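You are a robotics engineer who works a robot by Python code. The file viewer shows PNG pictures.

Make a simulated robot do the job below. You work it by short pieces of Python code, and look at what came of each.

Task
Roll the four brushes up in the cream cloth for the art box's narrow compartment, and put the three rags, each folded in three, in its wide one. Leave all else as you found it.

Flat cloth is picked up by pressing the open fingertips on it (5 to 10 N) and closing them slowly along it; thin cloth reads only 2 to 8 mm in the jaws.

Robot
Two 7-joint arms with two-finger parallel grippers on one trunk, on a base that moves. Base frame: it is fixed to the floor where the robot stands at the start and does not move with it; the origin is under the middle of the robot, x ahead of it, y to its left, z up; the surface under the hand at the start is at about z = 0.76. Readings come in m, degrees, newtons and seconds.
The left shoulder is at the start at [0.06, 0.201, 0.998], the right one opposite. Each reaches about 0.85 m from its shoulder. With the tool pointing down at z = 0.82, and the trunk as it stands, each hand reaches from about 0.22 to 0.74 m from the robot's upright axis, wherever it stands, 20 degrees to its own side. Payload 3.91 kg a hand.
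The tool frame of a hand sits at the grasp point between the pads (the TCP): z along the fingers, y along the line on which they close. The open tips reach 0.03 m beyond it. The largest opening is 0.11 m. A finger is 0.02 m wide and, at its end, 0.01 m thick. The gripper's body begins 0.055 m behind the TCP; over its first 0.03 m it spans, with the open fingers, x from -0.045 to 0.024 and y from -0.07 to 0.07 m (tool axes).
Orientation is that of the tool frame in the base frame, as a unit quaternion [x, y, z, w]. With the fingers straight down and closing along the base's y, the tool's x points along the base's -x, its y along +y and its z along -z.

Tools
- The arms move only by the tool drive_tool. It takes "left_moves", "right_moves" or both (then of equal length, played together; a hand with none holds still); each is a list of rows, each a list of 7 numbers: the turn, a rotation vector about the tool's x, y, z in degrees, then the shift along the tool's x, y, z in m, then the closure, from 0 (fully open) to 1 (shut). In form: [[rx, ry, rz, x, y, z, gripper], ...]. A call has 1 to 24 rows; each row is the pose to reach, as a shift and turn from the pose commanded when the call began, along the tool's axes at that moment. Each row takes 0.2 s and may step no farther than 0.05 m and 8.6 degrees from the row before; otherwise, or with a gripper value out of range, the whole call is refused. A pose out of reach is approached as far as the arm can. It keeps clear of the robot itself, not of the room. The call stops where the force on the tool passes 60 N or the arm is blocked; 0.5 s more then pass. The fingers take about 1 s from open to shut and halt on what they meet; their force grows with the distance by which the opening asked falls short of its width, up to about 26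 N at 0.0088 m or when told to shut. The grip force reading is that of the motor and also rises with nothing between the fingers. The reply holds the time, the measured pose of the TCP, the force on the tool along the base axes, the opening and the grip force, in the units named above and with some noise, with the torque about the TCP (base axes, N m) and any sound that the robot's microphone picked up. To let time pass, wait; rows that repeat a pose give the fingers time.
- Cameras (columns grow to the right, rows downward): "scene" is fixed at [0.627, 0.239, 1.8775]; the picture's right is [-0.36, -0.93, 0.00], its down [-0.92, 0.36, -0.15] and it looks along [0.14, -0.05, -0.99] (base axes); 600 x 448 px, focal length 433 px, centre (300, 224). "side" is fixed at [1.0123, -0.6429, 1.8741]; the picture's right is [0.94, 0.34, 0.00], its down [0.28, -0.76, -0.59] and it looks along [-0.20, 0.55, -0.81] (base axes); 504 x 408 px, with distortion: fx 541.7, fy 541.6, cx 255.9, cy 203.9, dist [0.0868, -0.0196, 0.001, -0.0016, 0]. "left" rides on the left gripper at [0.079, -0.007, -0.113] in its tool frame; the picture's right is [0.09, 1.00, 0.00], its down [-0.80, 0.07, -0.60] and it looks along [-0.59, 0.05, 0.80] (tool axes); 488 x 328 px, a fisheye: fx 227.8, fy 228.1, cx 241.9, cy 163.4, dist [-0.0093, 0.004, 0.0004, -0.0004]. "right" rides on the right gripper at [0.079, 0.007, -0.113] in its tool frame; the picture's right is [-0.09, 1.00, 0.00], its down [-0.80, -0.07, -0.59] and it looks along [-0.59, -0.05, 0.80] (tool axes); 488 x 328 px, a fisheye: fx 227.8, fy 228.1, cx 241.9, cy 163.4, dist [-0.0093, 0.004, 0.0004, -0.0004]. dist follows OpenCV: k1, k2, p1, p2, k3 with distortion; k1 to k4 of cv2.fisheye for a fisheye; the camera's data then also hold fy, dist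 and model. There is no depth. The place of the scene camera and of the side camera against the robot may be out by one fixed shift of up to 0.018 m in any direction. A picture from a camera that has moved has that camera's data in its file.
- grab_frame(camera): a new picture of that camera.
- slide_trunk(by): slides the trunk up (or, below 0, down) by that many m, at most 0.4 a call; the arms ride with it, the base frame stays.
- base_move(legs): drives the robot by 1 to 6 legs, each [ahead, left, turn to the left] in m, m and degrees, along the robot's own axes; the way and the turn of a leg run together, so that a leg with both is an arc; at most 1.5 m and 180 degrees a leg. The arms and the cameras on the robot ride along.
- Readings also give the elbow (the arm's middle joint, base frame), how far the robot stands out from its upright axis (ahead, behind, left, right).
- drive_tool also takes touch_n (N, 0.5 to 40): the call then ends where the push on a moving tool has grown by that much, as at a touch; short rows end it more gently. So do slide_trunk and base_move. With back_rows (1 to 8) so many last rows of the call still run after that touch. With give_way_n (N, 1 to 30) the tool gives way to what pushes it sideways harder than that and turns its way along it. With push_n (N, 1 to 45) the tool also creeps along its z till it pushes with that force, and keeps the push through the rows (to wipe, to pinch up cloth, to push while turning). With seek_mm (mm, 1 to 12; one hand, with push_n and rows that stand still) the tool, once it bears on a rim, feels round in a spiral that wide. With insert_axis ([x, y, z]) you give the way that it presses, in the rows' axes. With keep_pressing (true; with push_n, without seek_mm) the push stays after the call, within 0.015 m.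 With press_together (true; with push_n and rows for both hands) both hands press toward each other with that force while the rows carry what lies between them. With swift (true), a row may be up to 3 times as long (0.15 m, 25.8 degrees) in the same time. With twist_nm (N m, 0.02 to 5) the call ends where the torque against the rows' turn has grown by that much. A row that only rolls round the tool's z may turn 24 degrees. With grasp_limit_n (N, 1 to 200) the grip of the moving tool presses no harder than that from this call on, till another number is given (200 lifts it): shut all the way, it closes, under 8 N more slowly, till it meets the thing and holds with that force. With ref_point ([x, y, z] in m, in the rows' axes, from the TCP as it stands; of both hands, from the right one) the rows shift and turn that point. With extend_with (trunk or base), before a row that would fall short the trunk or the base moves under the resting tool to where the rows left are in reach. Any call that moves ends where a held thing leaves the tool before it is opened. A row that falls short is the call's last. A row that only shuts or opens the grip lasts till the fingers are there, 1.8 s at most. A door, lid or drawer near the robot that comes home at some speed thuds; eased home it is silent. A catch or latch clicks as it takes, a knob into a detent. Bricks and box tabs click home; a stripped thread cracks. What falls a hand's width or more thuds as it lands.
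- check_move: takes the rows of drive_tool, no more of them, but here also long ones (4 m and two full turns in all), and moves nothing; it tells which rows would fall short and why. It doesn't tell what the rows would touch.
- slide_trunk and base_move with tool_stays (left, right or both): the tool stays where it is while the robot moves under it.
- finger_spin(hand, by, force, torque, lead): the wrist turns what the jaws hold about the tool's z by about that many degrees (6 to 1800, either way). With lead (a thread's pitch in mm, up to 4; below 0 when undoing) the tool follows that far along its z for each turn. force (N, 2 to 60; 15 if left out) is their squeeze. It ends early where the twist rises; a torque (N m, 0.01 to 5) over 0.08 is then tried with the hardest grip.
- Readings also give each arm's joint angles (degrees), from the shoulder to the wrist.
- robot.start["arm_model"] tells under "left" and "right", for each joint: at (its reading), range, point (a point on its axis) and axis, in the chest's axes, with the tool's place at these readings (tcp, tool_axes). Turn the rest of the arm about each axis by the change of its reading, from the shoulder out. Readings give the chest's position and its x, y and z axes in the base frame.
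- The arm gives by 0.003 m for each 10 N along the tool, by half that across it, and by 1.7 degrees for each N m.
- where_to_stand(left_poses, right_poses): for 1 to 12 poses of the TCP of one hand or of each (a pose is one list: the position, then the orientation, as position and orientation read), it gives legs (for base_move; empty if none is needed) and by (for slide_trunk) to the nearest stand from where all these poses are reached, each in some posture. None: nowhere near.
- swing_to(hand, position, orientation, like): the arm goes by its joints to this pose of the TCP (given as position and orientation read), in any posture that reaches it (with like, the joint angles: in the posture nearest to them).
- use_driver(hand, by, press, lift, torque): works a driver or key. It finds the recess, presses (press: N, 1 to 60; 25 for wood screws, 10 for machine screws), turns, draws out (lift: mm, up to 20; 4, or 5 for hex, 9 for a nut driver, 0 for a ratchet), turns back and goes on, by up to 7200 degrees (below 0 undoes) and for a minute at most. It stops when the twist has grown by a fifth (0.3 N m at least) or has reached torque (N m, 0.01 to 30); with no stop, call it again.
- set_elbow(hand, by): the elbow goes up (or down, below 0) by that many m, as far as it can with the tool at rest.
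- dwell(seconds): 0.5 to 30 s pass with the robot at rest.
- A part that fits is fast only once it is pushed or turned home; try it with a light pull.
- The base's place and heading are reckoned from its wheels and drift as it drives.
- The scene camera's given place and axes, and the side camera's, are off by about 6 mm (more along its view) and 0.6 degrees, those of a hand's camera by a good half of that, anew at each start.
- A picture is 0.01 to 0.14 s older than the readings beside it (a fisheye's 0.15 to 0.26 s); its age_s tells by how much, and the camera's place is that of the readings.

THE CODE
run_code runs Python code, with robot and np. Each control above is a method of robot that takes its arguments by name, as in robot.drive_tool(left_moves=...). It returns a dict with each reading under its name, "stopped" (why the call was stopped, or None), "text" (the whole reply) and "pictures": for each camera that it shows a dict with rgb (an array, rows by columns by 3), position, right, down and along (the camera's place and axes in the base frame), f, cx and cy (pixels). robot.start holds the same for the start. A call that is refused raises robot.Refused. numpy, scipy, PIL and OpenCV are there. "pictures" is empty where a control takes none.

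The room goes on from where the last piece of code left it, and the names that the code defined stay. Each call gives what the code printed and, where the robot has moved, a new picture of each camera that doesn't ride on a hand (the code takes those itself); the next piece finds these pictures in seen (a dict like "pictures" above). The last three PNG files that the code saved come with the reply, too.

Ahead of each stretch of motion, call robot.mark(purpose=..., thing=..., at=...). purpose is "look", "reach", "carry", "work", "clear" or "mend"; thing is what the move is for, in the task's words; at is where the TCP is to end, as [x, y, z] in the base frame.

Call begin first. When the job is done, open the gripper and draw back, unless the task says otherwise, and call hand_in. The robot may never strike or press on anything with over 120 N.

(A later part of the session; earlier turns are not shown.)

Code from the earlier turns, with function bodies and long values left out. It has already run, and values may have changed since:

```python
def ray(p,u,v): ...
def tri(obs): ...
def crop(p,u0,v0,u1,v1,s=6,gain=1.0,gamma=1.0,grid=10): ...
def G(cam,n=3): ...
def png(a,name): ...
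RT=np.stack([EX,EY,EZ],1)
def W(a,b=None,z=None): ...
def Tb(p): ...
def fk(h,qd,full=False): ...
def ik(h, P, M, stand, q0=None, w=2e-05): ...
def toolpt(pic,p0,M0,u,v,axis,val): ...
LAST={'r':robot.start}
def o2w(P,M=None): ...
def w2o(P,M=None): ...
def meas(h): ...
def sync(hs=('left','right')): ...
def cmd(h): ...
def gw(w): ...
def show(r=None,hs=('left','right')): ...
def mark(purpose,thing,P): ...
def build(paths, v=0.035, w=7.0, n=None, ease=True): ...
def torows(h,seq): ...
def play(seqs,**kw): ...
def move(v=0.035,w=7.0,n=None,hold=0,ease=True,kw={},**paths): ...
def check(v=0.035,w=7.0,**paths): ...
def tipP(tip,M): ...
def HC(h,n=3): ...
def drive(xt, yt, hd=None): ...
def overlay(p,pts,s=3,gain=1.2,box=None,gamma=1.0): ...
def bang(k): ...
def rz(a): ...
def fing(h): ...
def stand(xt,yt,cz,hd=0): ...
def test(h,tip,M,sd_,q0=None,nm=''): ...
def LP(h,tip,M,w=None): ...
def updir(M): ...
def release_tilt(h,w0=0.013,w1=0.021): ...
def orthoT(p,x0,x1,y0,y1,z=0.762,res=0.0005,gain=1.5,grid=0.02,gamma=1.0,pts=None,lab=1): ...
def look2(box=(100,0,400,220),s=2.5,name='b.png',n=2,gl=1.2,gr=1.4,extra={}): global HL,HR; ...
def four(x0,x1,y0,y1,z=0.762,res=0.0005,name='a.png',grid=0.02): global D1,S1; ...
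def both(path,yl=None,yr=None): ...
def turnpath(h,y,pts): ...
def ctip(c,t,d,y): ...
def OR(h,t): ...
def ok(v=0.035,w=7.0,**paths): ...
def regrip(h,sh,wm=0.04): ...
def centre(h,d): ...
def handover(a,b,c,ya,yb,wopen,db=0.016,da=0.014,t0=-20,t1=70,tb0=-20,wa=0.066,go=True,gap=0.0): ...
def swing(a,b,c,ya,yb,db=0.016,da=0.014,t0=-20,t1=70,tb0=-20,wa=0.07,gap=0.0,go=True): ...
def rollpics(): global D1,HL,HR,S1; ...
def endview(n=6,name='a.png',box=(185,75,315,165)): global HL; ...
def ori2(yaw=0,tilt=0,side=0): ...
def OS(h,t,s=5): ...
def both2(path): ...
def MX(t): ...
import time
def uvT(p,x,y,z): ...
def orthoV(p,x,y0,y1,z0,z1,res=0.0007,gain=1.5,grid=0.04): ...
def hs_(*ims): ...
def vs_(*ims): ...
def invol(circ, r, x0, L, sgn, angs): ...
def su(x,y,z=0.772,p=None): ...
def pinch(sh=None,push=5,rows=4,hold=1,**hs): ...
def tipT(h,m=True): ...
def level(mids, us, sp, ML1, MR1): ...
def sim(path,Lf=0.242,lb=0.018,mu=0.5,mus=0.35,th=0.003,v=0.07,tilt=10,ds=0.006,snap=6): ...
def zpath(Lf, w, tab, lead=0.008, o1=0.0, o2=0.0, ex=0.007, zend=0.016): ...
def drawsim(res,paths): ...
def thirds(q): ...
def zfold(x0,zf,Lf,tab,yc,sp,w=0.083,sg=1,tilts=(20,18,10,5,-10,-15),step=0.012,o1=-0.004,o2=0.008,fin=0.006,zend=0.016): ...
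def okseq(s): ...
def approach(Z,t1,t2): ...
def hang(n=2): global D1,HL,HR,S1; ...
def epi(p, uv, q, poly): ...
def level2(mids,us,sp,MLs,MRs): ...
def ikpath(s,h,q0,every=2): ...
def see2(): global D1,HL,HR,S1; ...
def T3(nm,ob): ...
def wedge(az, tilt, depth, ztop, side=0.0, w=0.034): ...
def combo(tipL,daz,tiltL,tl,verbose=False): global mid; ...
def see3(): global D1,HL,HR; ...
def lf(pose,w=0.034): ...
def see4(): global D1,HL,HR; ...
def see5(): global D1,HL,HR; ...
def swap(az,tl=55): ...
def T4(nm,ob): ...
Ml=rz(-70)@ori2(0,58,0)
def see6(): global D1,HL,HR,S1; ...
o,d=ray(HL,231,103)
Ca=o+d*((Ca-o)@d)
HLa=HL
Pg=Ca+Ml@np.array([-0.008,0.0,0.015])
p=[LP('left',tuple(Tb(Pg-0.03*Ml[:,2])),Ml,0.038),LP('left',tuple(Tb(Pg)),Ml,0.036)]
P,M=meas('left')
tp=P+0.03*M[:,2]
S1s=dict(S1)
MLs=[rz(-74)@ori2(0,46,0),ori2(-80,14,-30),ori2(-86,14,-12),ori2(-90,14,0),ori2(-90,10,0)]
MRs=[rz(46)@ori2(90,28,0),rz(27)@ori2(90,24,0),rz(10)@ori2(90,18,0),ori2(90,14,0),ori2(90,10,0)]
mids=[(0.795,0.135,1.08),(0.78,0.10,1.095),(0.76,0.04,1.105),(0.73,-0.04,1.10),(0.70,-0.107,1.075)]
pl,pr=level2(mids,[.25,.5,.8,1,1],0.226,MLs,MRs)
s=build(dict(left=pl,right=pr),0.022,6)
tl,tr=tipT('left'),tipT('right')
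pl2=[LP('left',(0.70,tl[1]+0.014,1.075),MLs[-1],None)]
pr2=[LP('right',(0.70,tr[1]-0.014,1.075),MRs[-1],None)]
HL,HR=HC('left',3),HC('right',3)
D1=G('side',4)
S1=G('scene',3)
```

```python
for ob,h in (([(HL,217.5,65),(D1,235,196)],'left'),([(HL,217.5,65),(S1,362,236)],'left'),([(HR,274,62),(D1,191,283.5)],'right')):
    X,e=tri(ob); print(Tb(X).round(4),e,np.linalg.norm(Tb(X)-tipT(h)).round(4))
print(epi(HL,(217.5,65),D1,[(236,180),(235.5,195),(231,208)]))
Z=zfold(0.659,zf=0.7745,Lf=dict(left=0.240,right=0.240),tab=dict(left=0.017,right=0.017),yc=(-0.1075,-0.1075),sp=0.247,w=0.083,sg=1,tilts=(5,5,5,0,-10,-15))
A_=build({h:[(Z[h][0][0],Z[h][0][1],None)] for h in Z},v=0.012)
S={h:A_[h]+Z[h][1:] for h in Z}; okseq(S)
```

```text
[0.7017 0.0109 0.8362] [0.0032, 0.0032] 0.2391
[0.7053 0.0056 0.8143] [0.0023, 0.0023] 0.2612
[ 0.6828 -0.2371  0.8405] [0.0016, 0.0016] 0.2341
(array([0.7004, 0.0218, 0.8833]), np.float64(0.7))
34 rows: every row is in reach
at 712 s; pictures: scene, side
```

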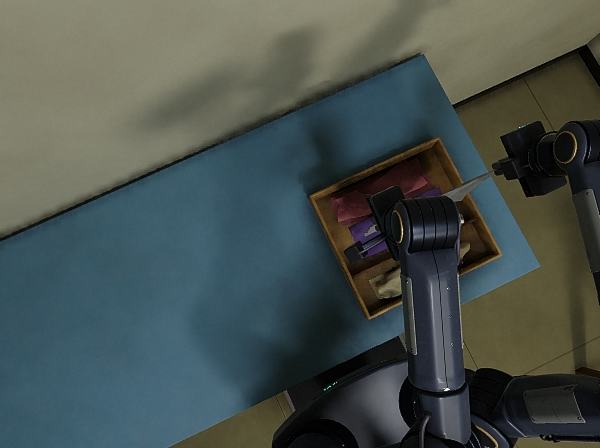

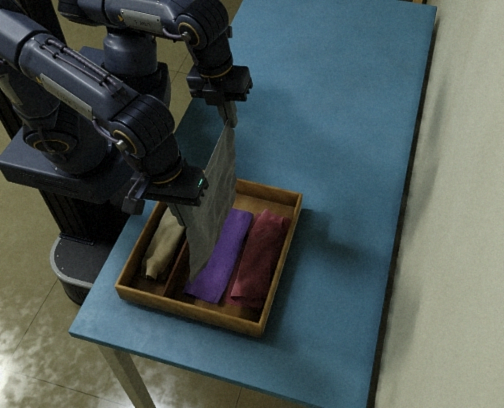

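```python
Z=zfold(0.662,zf=0.7745,Lf=dict(left=0.237,right=0.236),tab=dict(left=0.016,right=0.016),yc=(-0.105,-0.107),sp=0.2465,w=0.081,sg=1,tilts=(5,5,5,0,-10,-15),o1=-0.005,o2=0.006)
A_=build({h:[(Z[h][0][0],Z[h][0][1],None)] for h in Z},v=0.012)
S={h:A_[h]+Z[h][1:] for h in Z}; n0=len(A_['left'])
xs=np.array([Tb(a[0]+.03*a[1][:,2])[0] for a in S['right']]); k1=n0+int(xs[n0:n0+12].argmax())+1; print(n0,k1,len(xs),xs.round(3))
mark('work','grey rag',S['right'][-1][0])
if okseq(S):
    play({h:S[h][:k1] for h in S}); show()
HL,HR=HC('left',2),HC('right',2); D1=G('side',3)
png(crop(D1,150,150,310,330,s=4.7,gain=1.9,gamma=.8,grid=10),'a.png')
png(np.hstack([orthoT(p,0.61,0.86,-0.29,0.09,z=0.775,gain=1.5,res=0.0005,grid=0.02) for p in(HL,HR)]),'b.png')
```

```text
7 16 34 [0.697 0.691 0.684 0.678 0.672 0.665 0.662 0.67  0.678 0.687 0.696 0.704
 0.712 0.721 0.729 0.738 0.731 0.723 0.716 0.708 0.701 0.693 0.686 0.678
 0.671 0.663 0.656 0.665 0.674 0.682 0.691 0.7   0.709 0.721]
34 rows: every row is in reach
t 715.5 stopped: None | base [0.2337, 0.1849, 4.4] chest z 1.017
  left tip(T) [0.7377 0.017  0.9436] z [ 0.09 -0.   -1.  ] F [0.1, 0.3, 0.1] w 0.0019 g 26.5 q [-72, 80, -78, 60, -126, -84, 104]
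  right tip(T) [ 0.7383 -0.2299  0.9431] z [ 0.09 -0.   -1.  ] F [0.3, 1.0, -0.1] w 0.0019 g 25.9 q [-10, 27, -39, 85, 0, 60, -115]
  > left joints allow a turn about the tool's z of: [290.0, -70.0]
  > right joints allow a turn about the tool's z of: [160.0, -70.0]
at 716 s; pictures: scene, side, a.png, b.png
```

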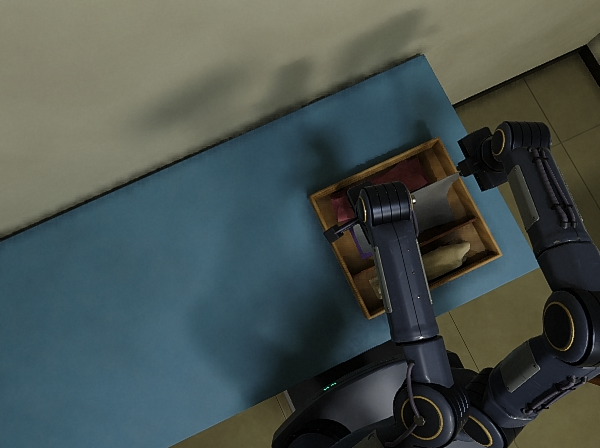

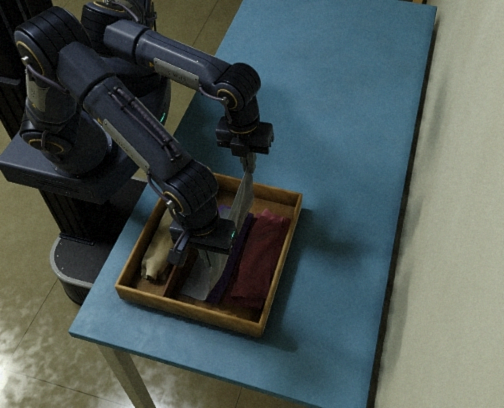

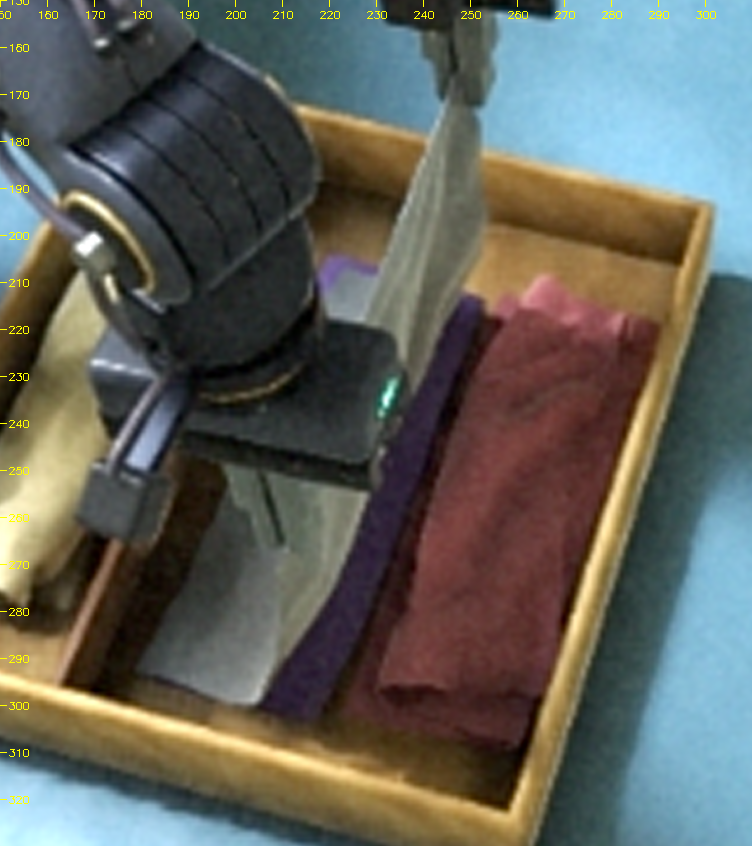

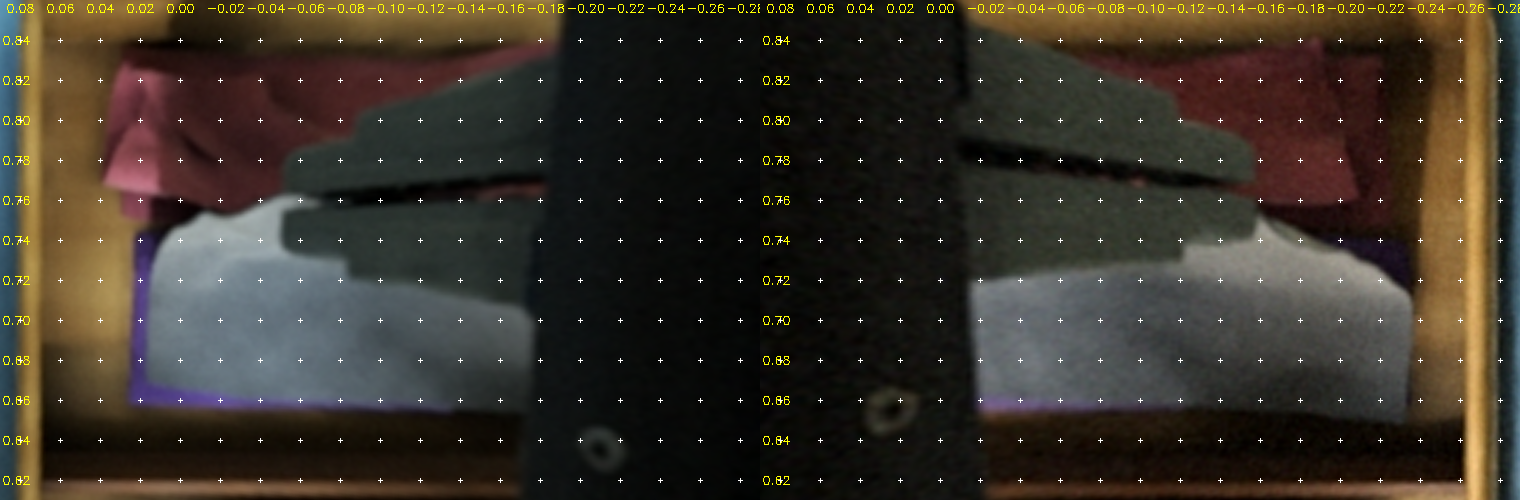

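```python
def sh(a,dx,dz=0): return (a[0]+RT@np.array([dx,0,dz]),a[1],a[2])
rest={h:S[h][k1:] for h in S}; m=len(rest['left']); k2=int(xs[k1:].argmin())
oR=np.interp(np.arange(m),[0,k2,m-1],[0.007,-0.009,-0.010]); oL=np.interp(np.arange(m),[0,k2,m-1],[0.002,0.004,0.004])
zR=np.interp(np.arange(m),[0,k2,m-1],[-0.007,0,0]); zL=np.interp(np.arange(m),[0,k2,m-1],[-0.002,0,0])
S2={'left':[sh(S['left'][k1-1],0.002,-0.003)]+[sh(a,o,z_) for a,o,z_ in zip(rest['left'],oL,zL)],'right':[sh(S['right'][k1-1],0.010,-0.009)]+[sh(a,o,z_) for a,o,z_ in zip(rest['right'],oR,zR)]}
print([round(float(np.linalg.norm((a[0]+.03*a[1][:,2])-(b[0]+.03*b[1][:,2]))),4) for a,b in zip(S2['left'],S2['right'])])
if okseq(S2): play(S2); show()
HL,HR=HC('left',2),HC('right',2); D1=G('side',3); S1=G('scene',3)
png(hs_(crop(D1,150,150,310,330,s=4.7,gain=1.9,gamma=.8,grid=10),crop(S1,310,120,490,280,s=4.7,gain=2.2,gamma=.8,grid=10)),'a.png')
png(np.hstack([orthoT(p,0.61,0.86,-0.29,0.09,z=0.779,gain=1.5,res=0.0005,grid=0.02) for p in(HL,HR)]),'b.png')
png(np.hstack([crop(p,100,20,380,200,s=2.9,gain=1.4,gamma=.8,grid=20) for p in(HL,HR)]),'c.png')
```

```text
[0.2467, 0.2466, 0.2466, 0.2466, 0.2465, 0.2465, 0.2466, 0.2466, 0.2466, 0.2467, 0.2468, 0.2468, 0.2469, 0.2469, 0.2469, 0.2469, 0.2469, 0.2469, 0.2469]
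19 rows: every row is in reach
t 720.3 stopped: None | base [0.2338, 0.1849, 4.4] chest z 1.0172
  left tip(T) [0.7253 0.0156 0.7905] z [-0.26 -0.   -0.97] F [-0.4, 0.6, 0.6] w 0.0019 g 26.0 q [-56, 93, -66, 48, -121, -89, 105]
  right tip(T) [ 0.7116 -0.2311  0.7906] z [-0.26 -0.01 -0.97] F [0.3, 1.3, -0.1] w 0.0019 g 25.6 q [0, 50, -37, 79, 4, 62, -116]
  > left joints allow a turn about the tool's z of: [290.0, -70.0]
  > right joints allow a turn about the tool's z of: [170.0, -80.0]
at 720 s; pictures: scene, side, a.png, b.png, c.png
```

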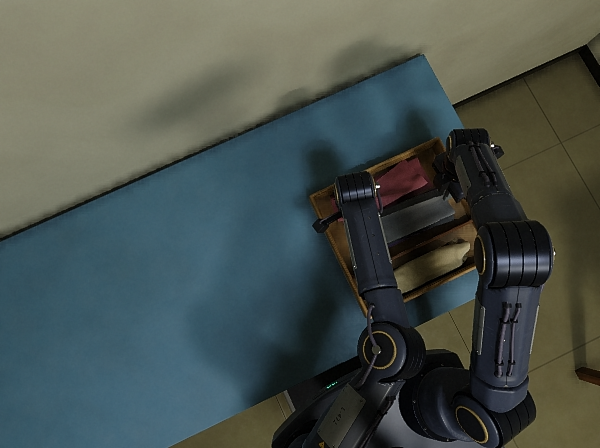

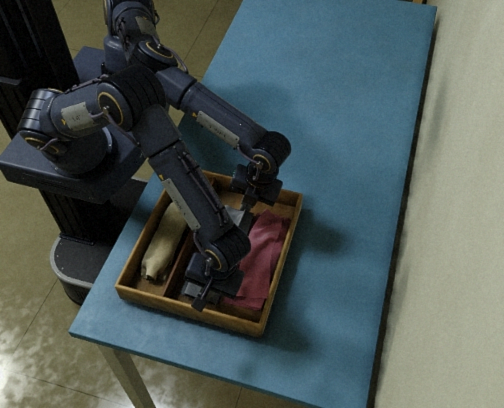

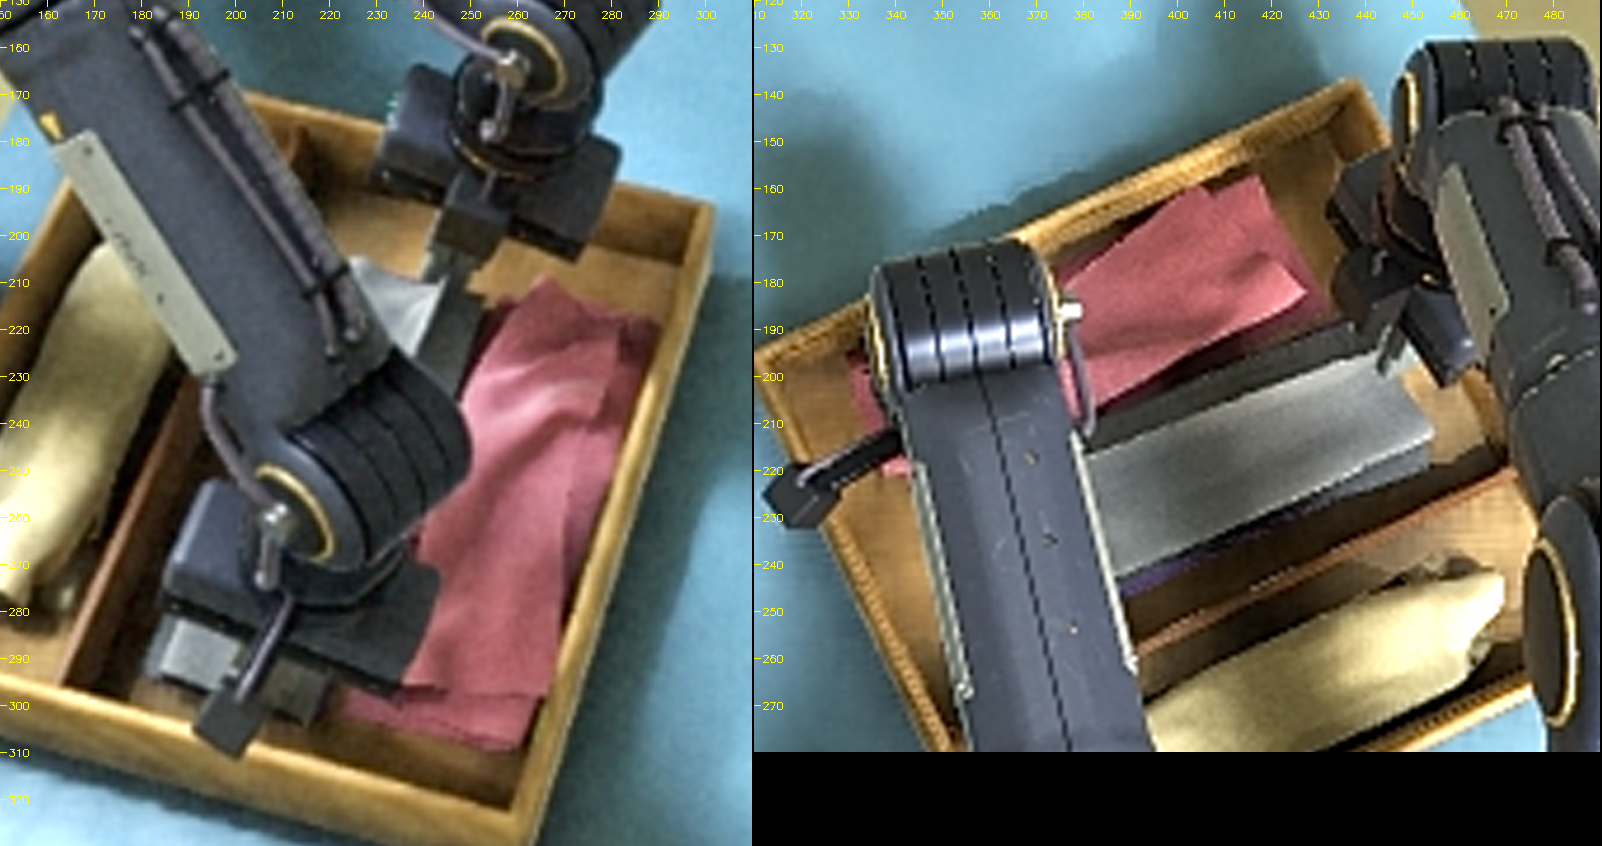

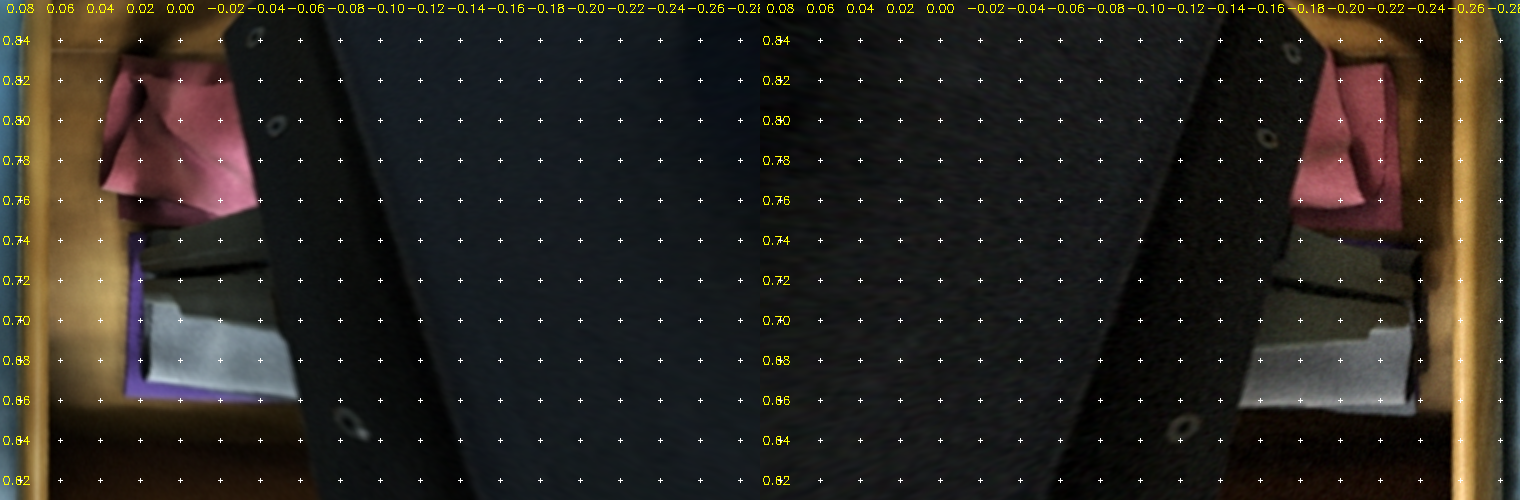

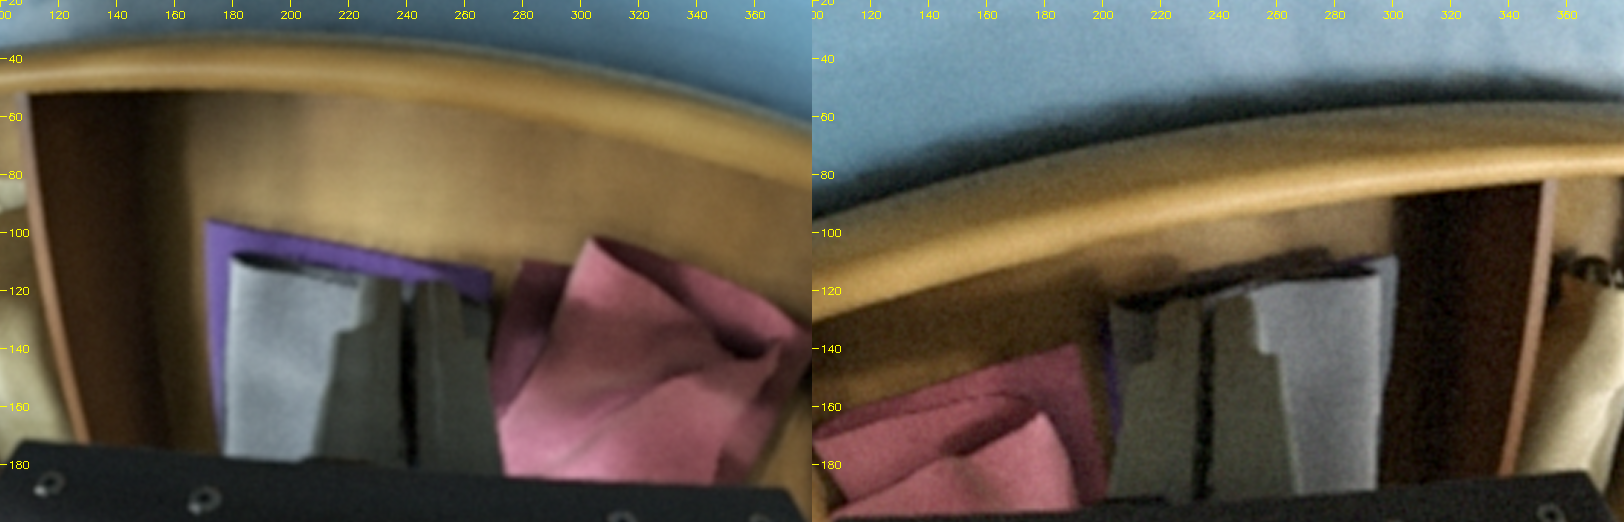

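```python
tl,tr=tipT('left',False),tipT('right',False)
mark('clear','grey rag',W(0.60,-0.24,1.0))
move(left=[LP('left',(tl[0]+0.006,tl[1],0.7905),ori2(-90,-14,0),0.014)],right=[LP('right',(tr[0]+0.006,tr[1],0.7905),ori2(90,-14,0),0.014)],n=2,hold=2)
pl=[LP('left',(tl[0]+0.022,tl[1],0.7915),ori2(-90,-10,0),None),LP('left',(tl[0]+0.036,tl[1]+0.002,0.799),ori2(-90,-5,0),None),LP('left',(0.76,0.03,0.85),ori2(-90,2,0),0.02),LP('left',(0.71,0.13,0.93),ori2(-90,6,0),0.06),LP('left',(0.62,0.27,0.98),ori2(-90,8,0),0.10)]
pr=[LP('right',(tr[0]+0.022,tr[1],0.7915),ori2(90,-10,0),None),LP('right',(tr[0]+0.036,tr[1]-0.001,0.799),ori2(90,-5,0),None),LP('right',(0.748,-0.234,0.85),ori2(90,2,0),0.02),LP('right',(0.68,-0.245,0.93),ori2(90,6,0),0.06),LP('right',(0.56,-0.25,0.98),ori2(90,8,0),0.10)]
v=[0.008,0.008,0.022,0.04,0.04]
if ok(left=pl,right=pr,v=v):
    move(left=pl,right=pr,v=v); show()
time.sleep(2.0)
D1=G('side',10); S1=G('scene',10)
png(hs_(crop(D1,105,150,315,345,s=4,gain=1.7,gamma=.85,grid=0),crop(S1,300,125,510,325,s=3.9,gain=2.1,gamma=.85,grid=0)),'a.png')
png(np.hstack([orthoT(p,0.51,0.87,-0.29,0.10,z=0.778,gain=g,res=0.0005,grid=0.02) for p,g in((D1,1.6),(S1,2.0))]),'b.png')
```

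```text
15 rows: every row is in reach
t 724.8 stopped: None | base [0.2337, 0.1849, 4.4] chest z 1.0172
  left tip(T) [0.6192 0.2697 0.9793] z [ 0.14 -0.   -0.99] F [0.2, 0.4, 0.5] w 0.0996 g 0.0 q [-91, 58, -99, 114, -138, -70, 68]
  right tip(T) [ 0.5602 -0.2509  0.9804] z [ 0.14 -0.   -0.99] F [1.0, 0.9, -0.3] w 0.0996 g 0.0 q [-18, -11, -43, 112, -25, 62, -107]
  > left joints allow a turn about the tool's z of: [260.0, -130.0]
  > right joints allow a turn about the tool's z of: [290.0, -100.0]
at 725 s; pictures: scene, side, a.png, b.png
```

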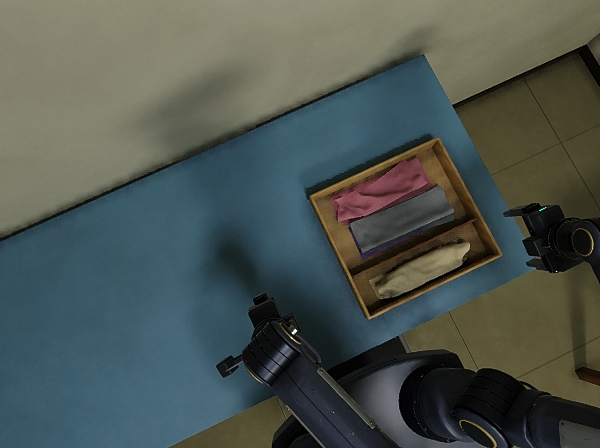

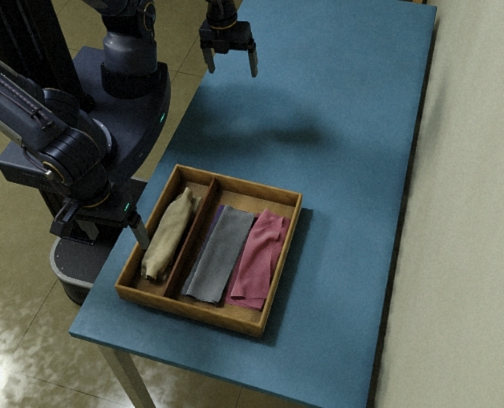

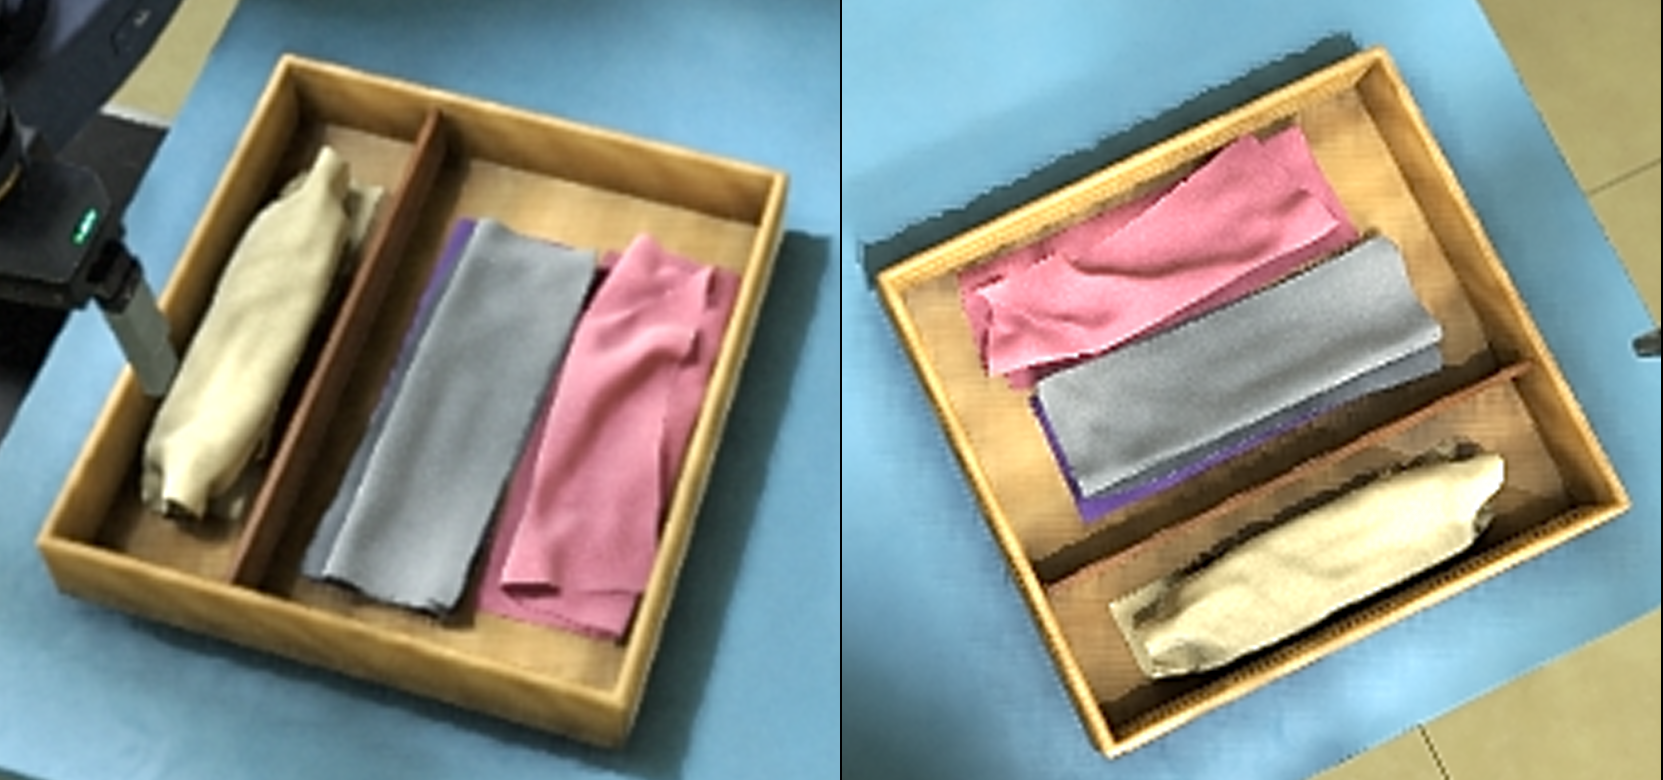

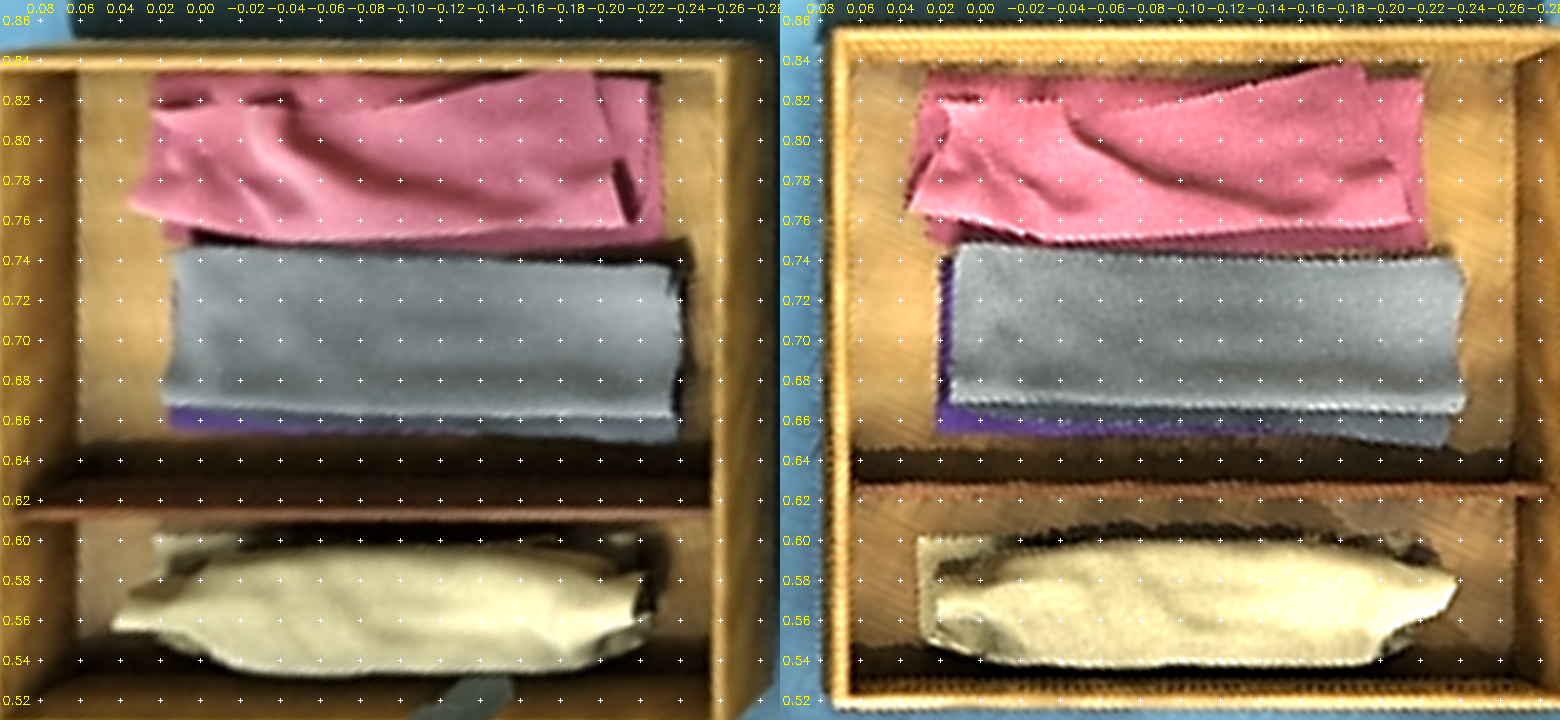

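```python
from PIL import Image
for cam in ["scene","side"]:
    r = robot.grab_frame(camera=cam)
    im = Image.fromarray(np.asarray(r["pictures"][cam]["rgb"]).astype(np.uint8))
    im = im.resize((im.width*2, im.height*2), Image.LANCZOS)
    im.save(f"final_{cam}.png")
print(r["text"][:1200])
```

```text
taken
at 725 s; pictures: final_scene.png, final_side.png
```

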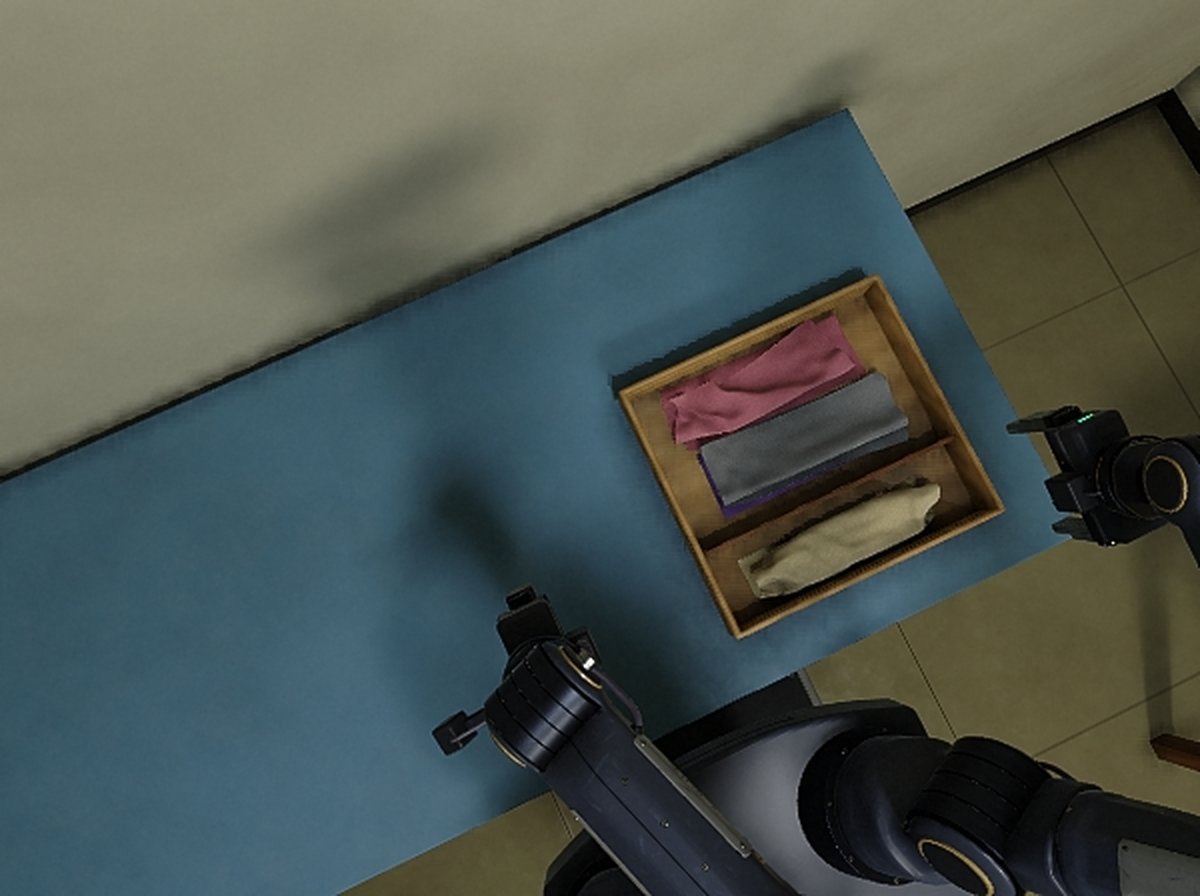

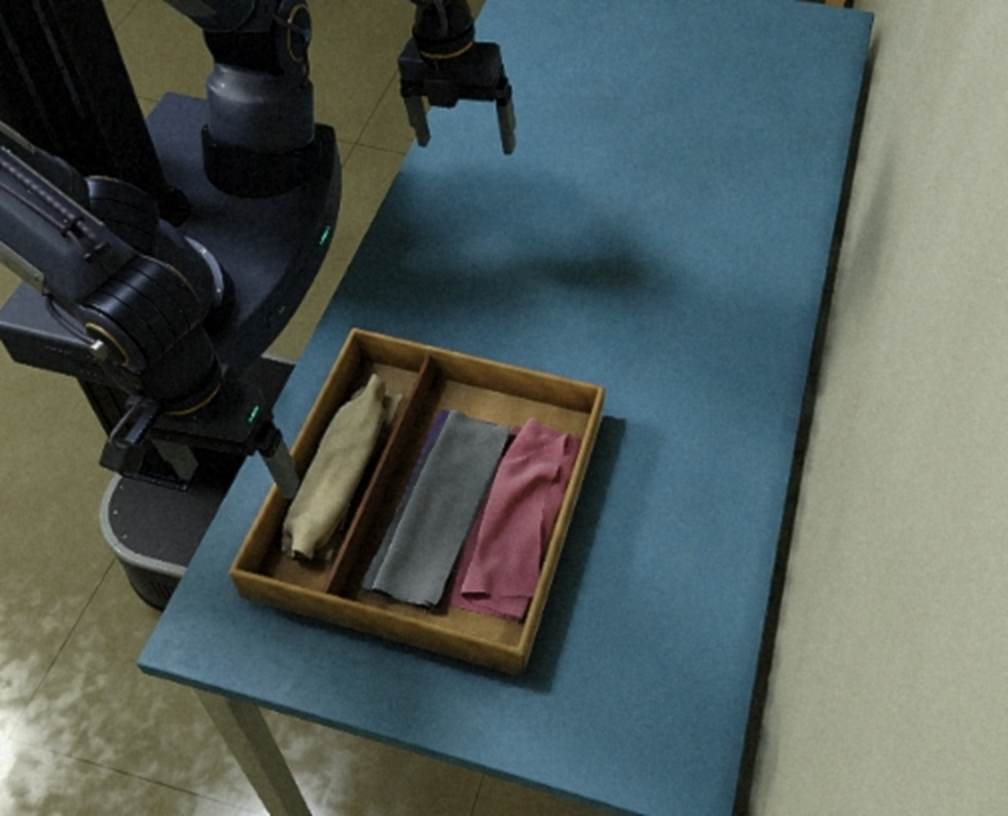

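Request:
hand_in()

```text
Handed in.
```

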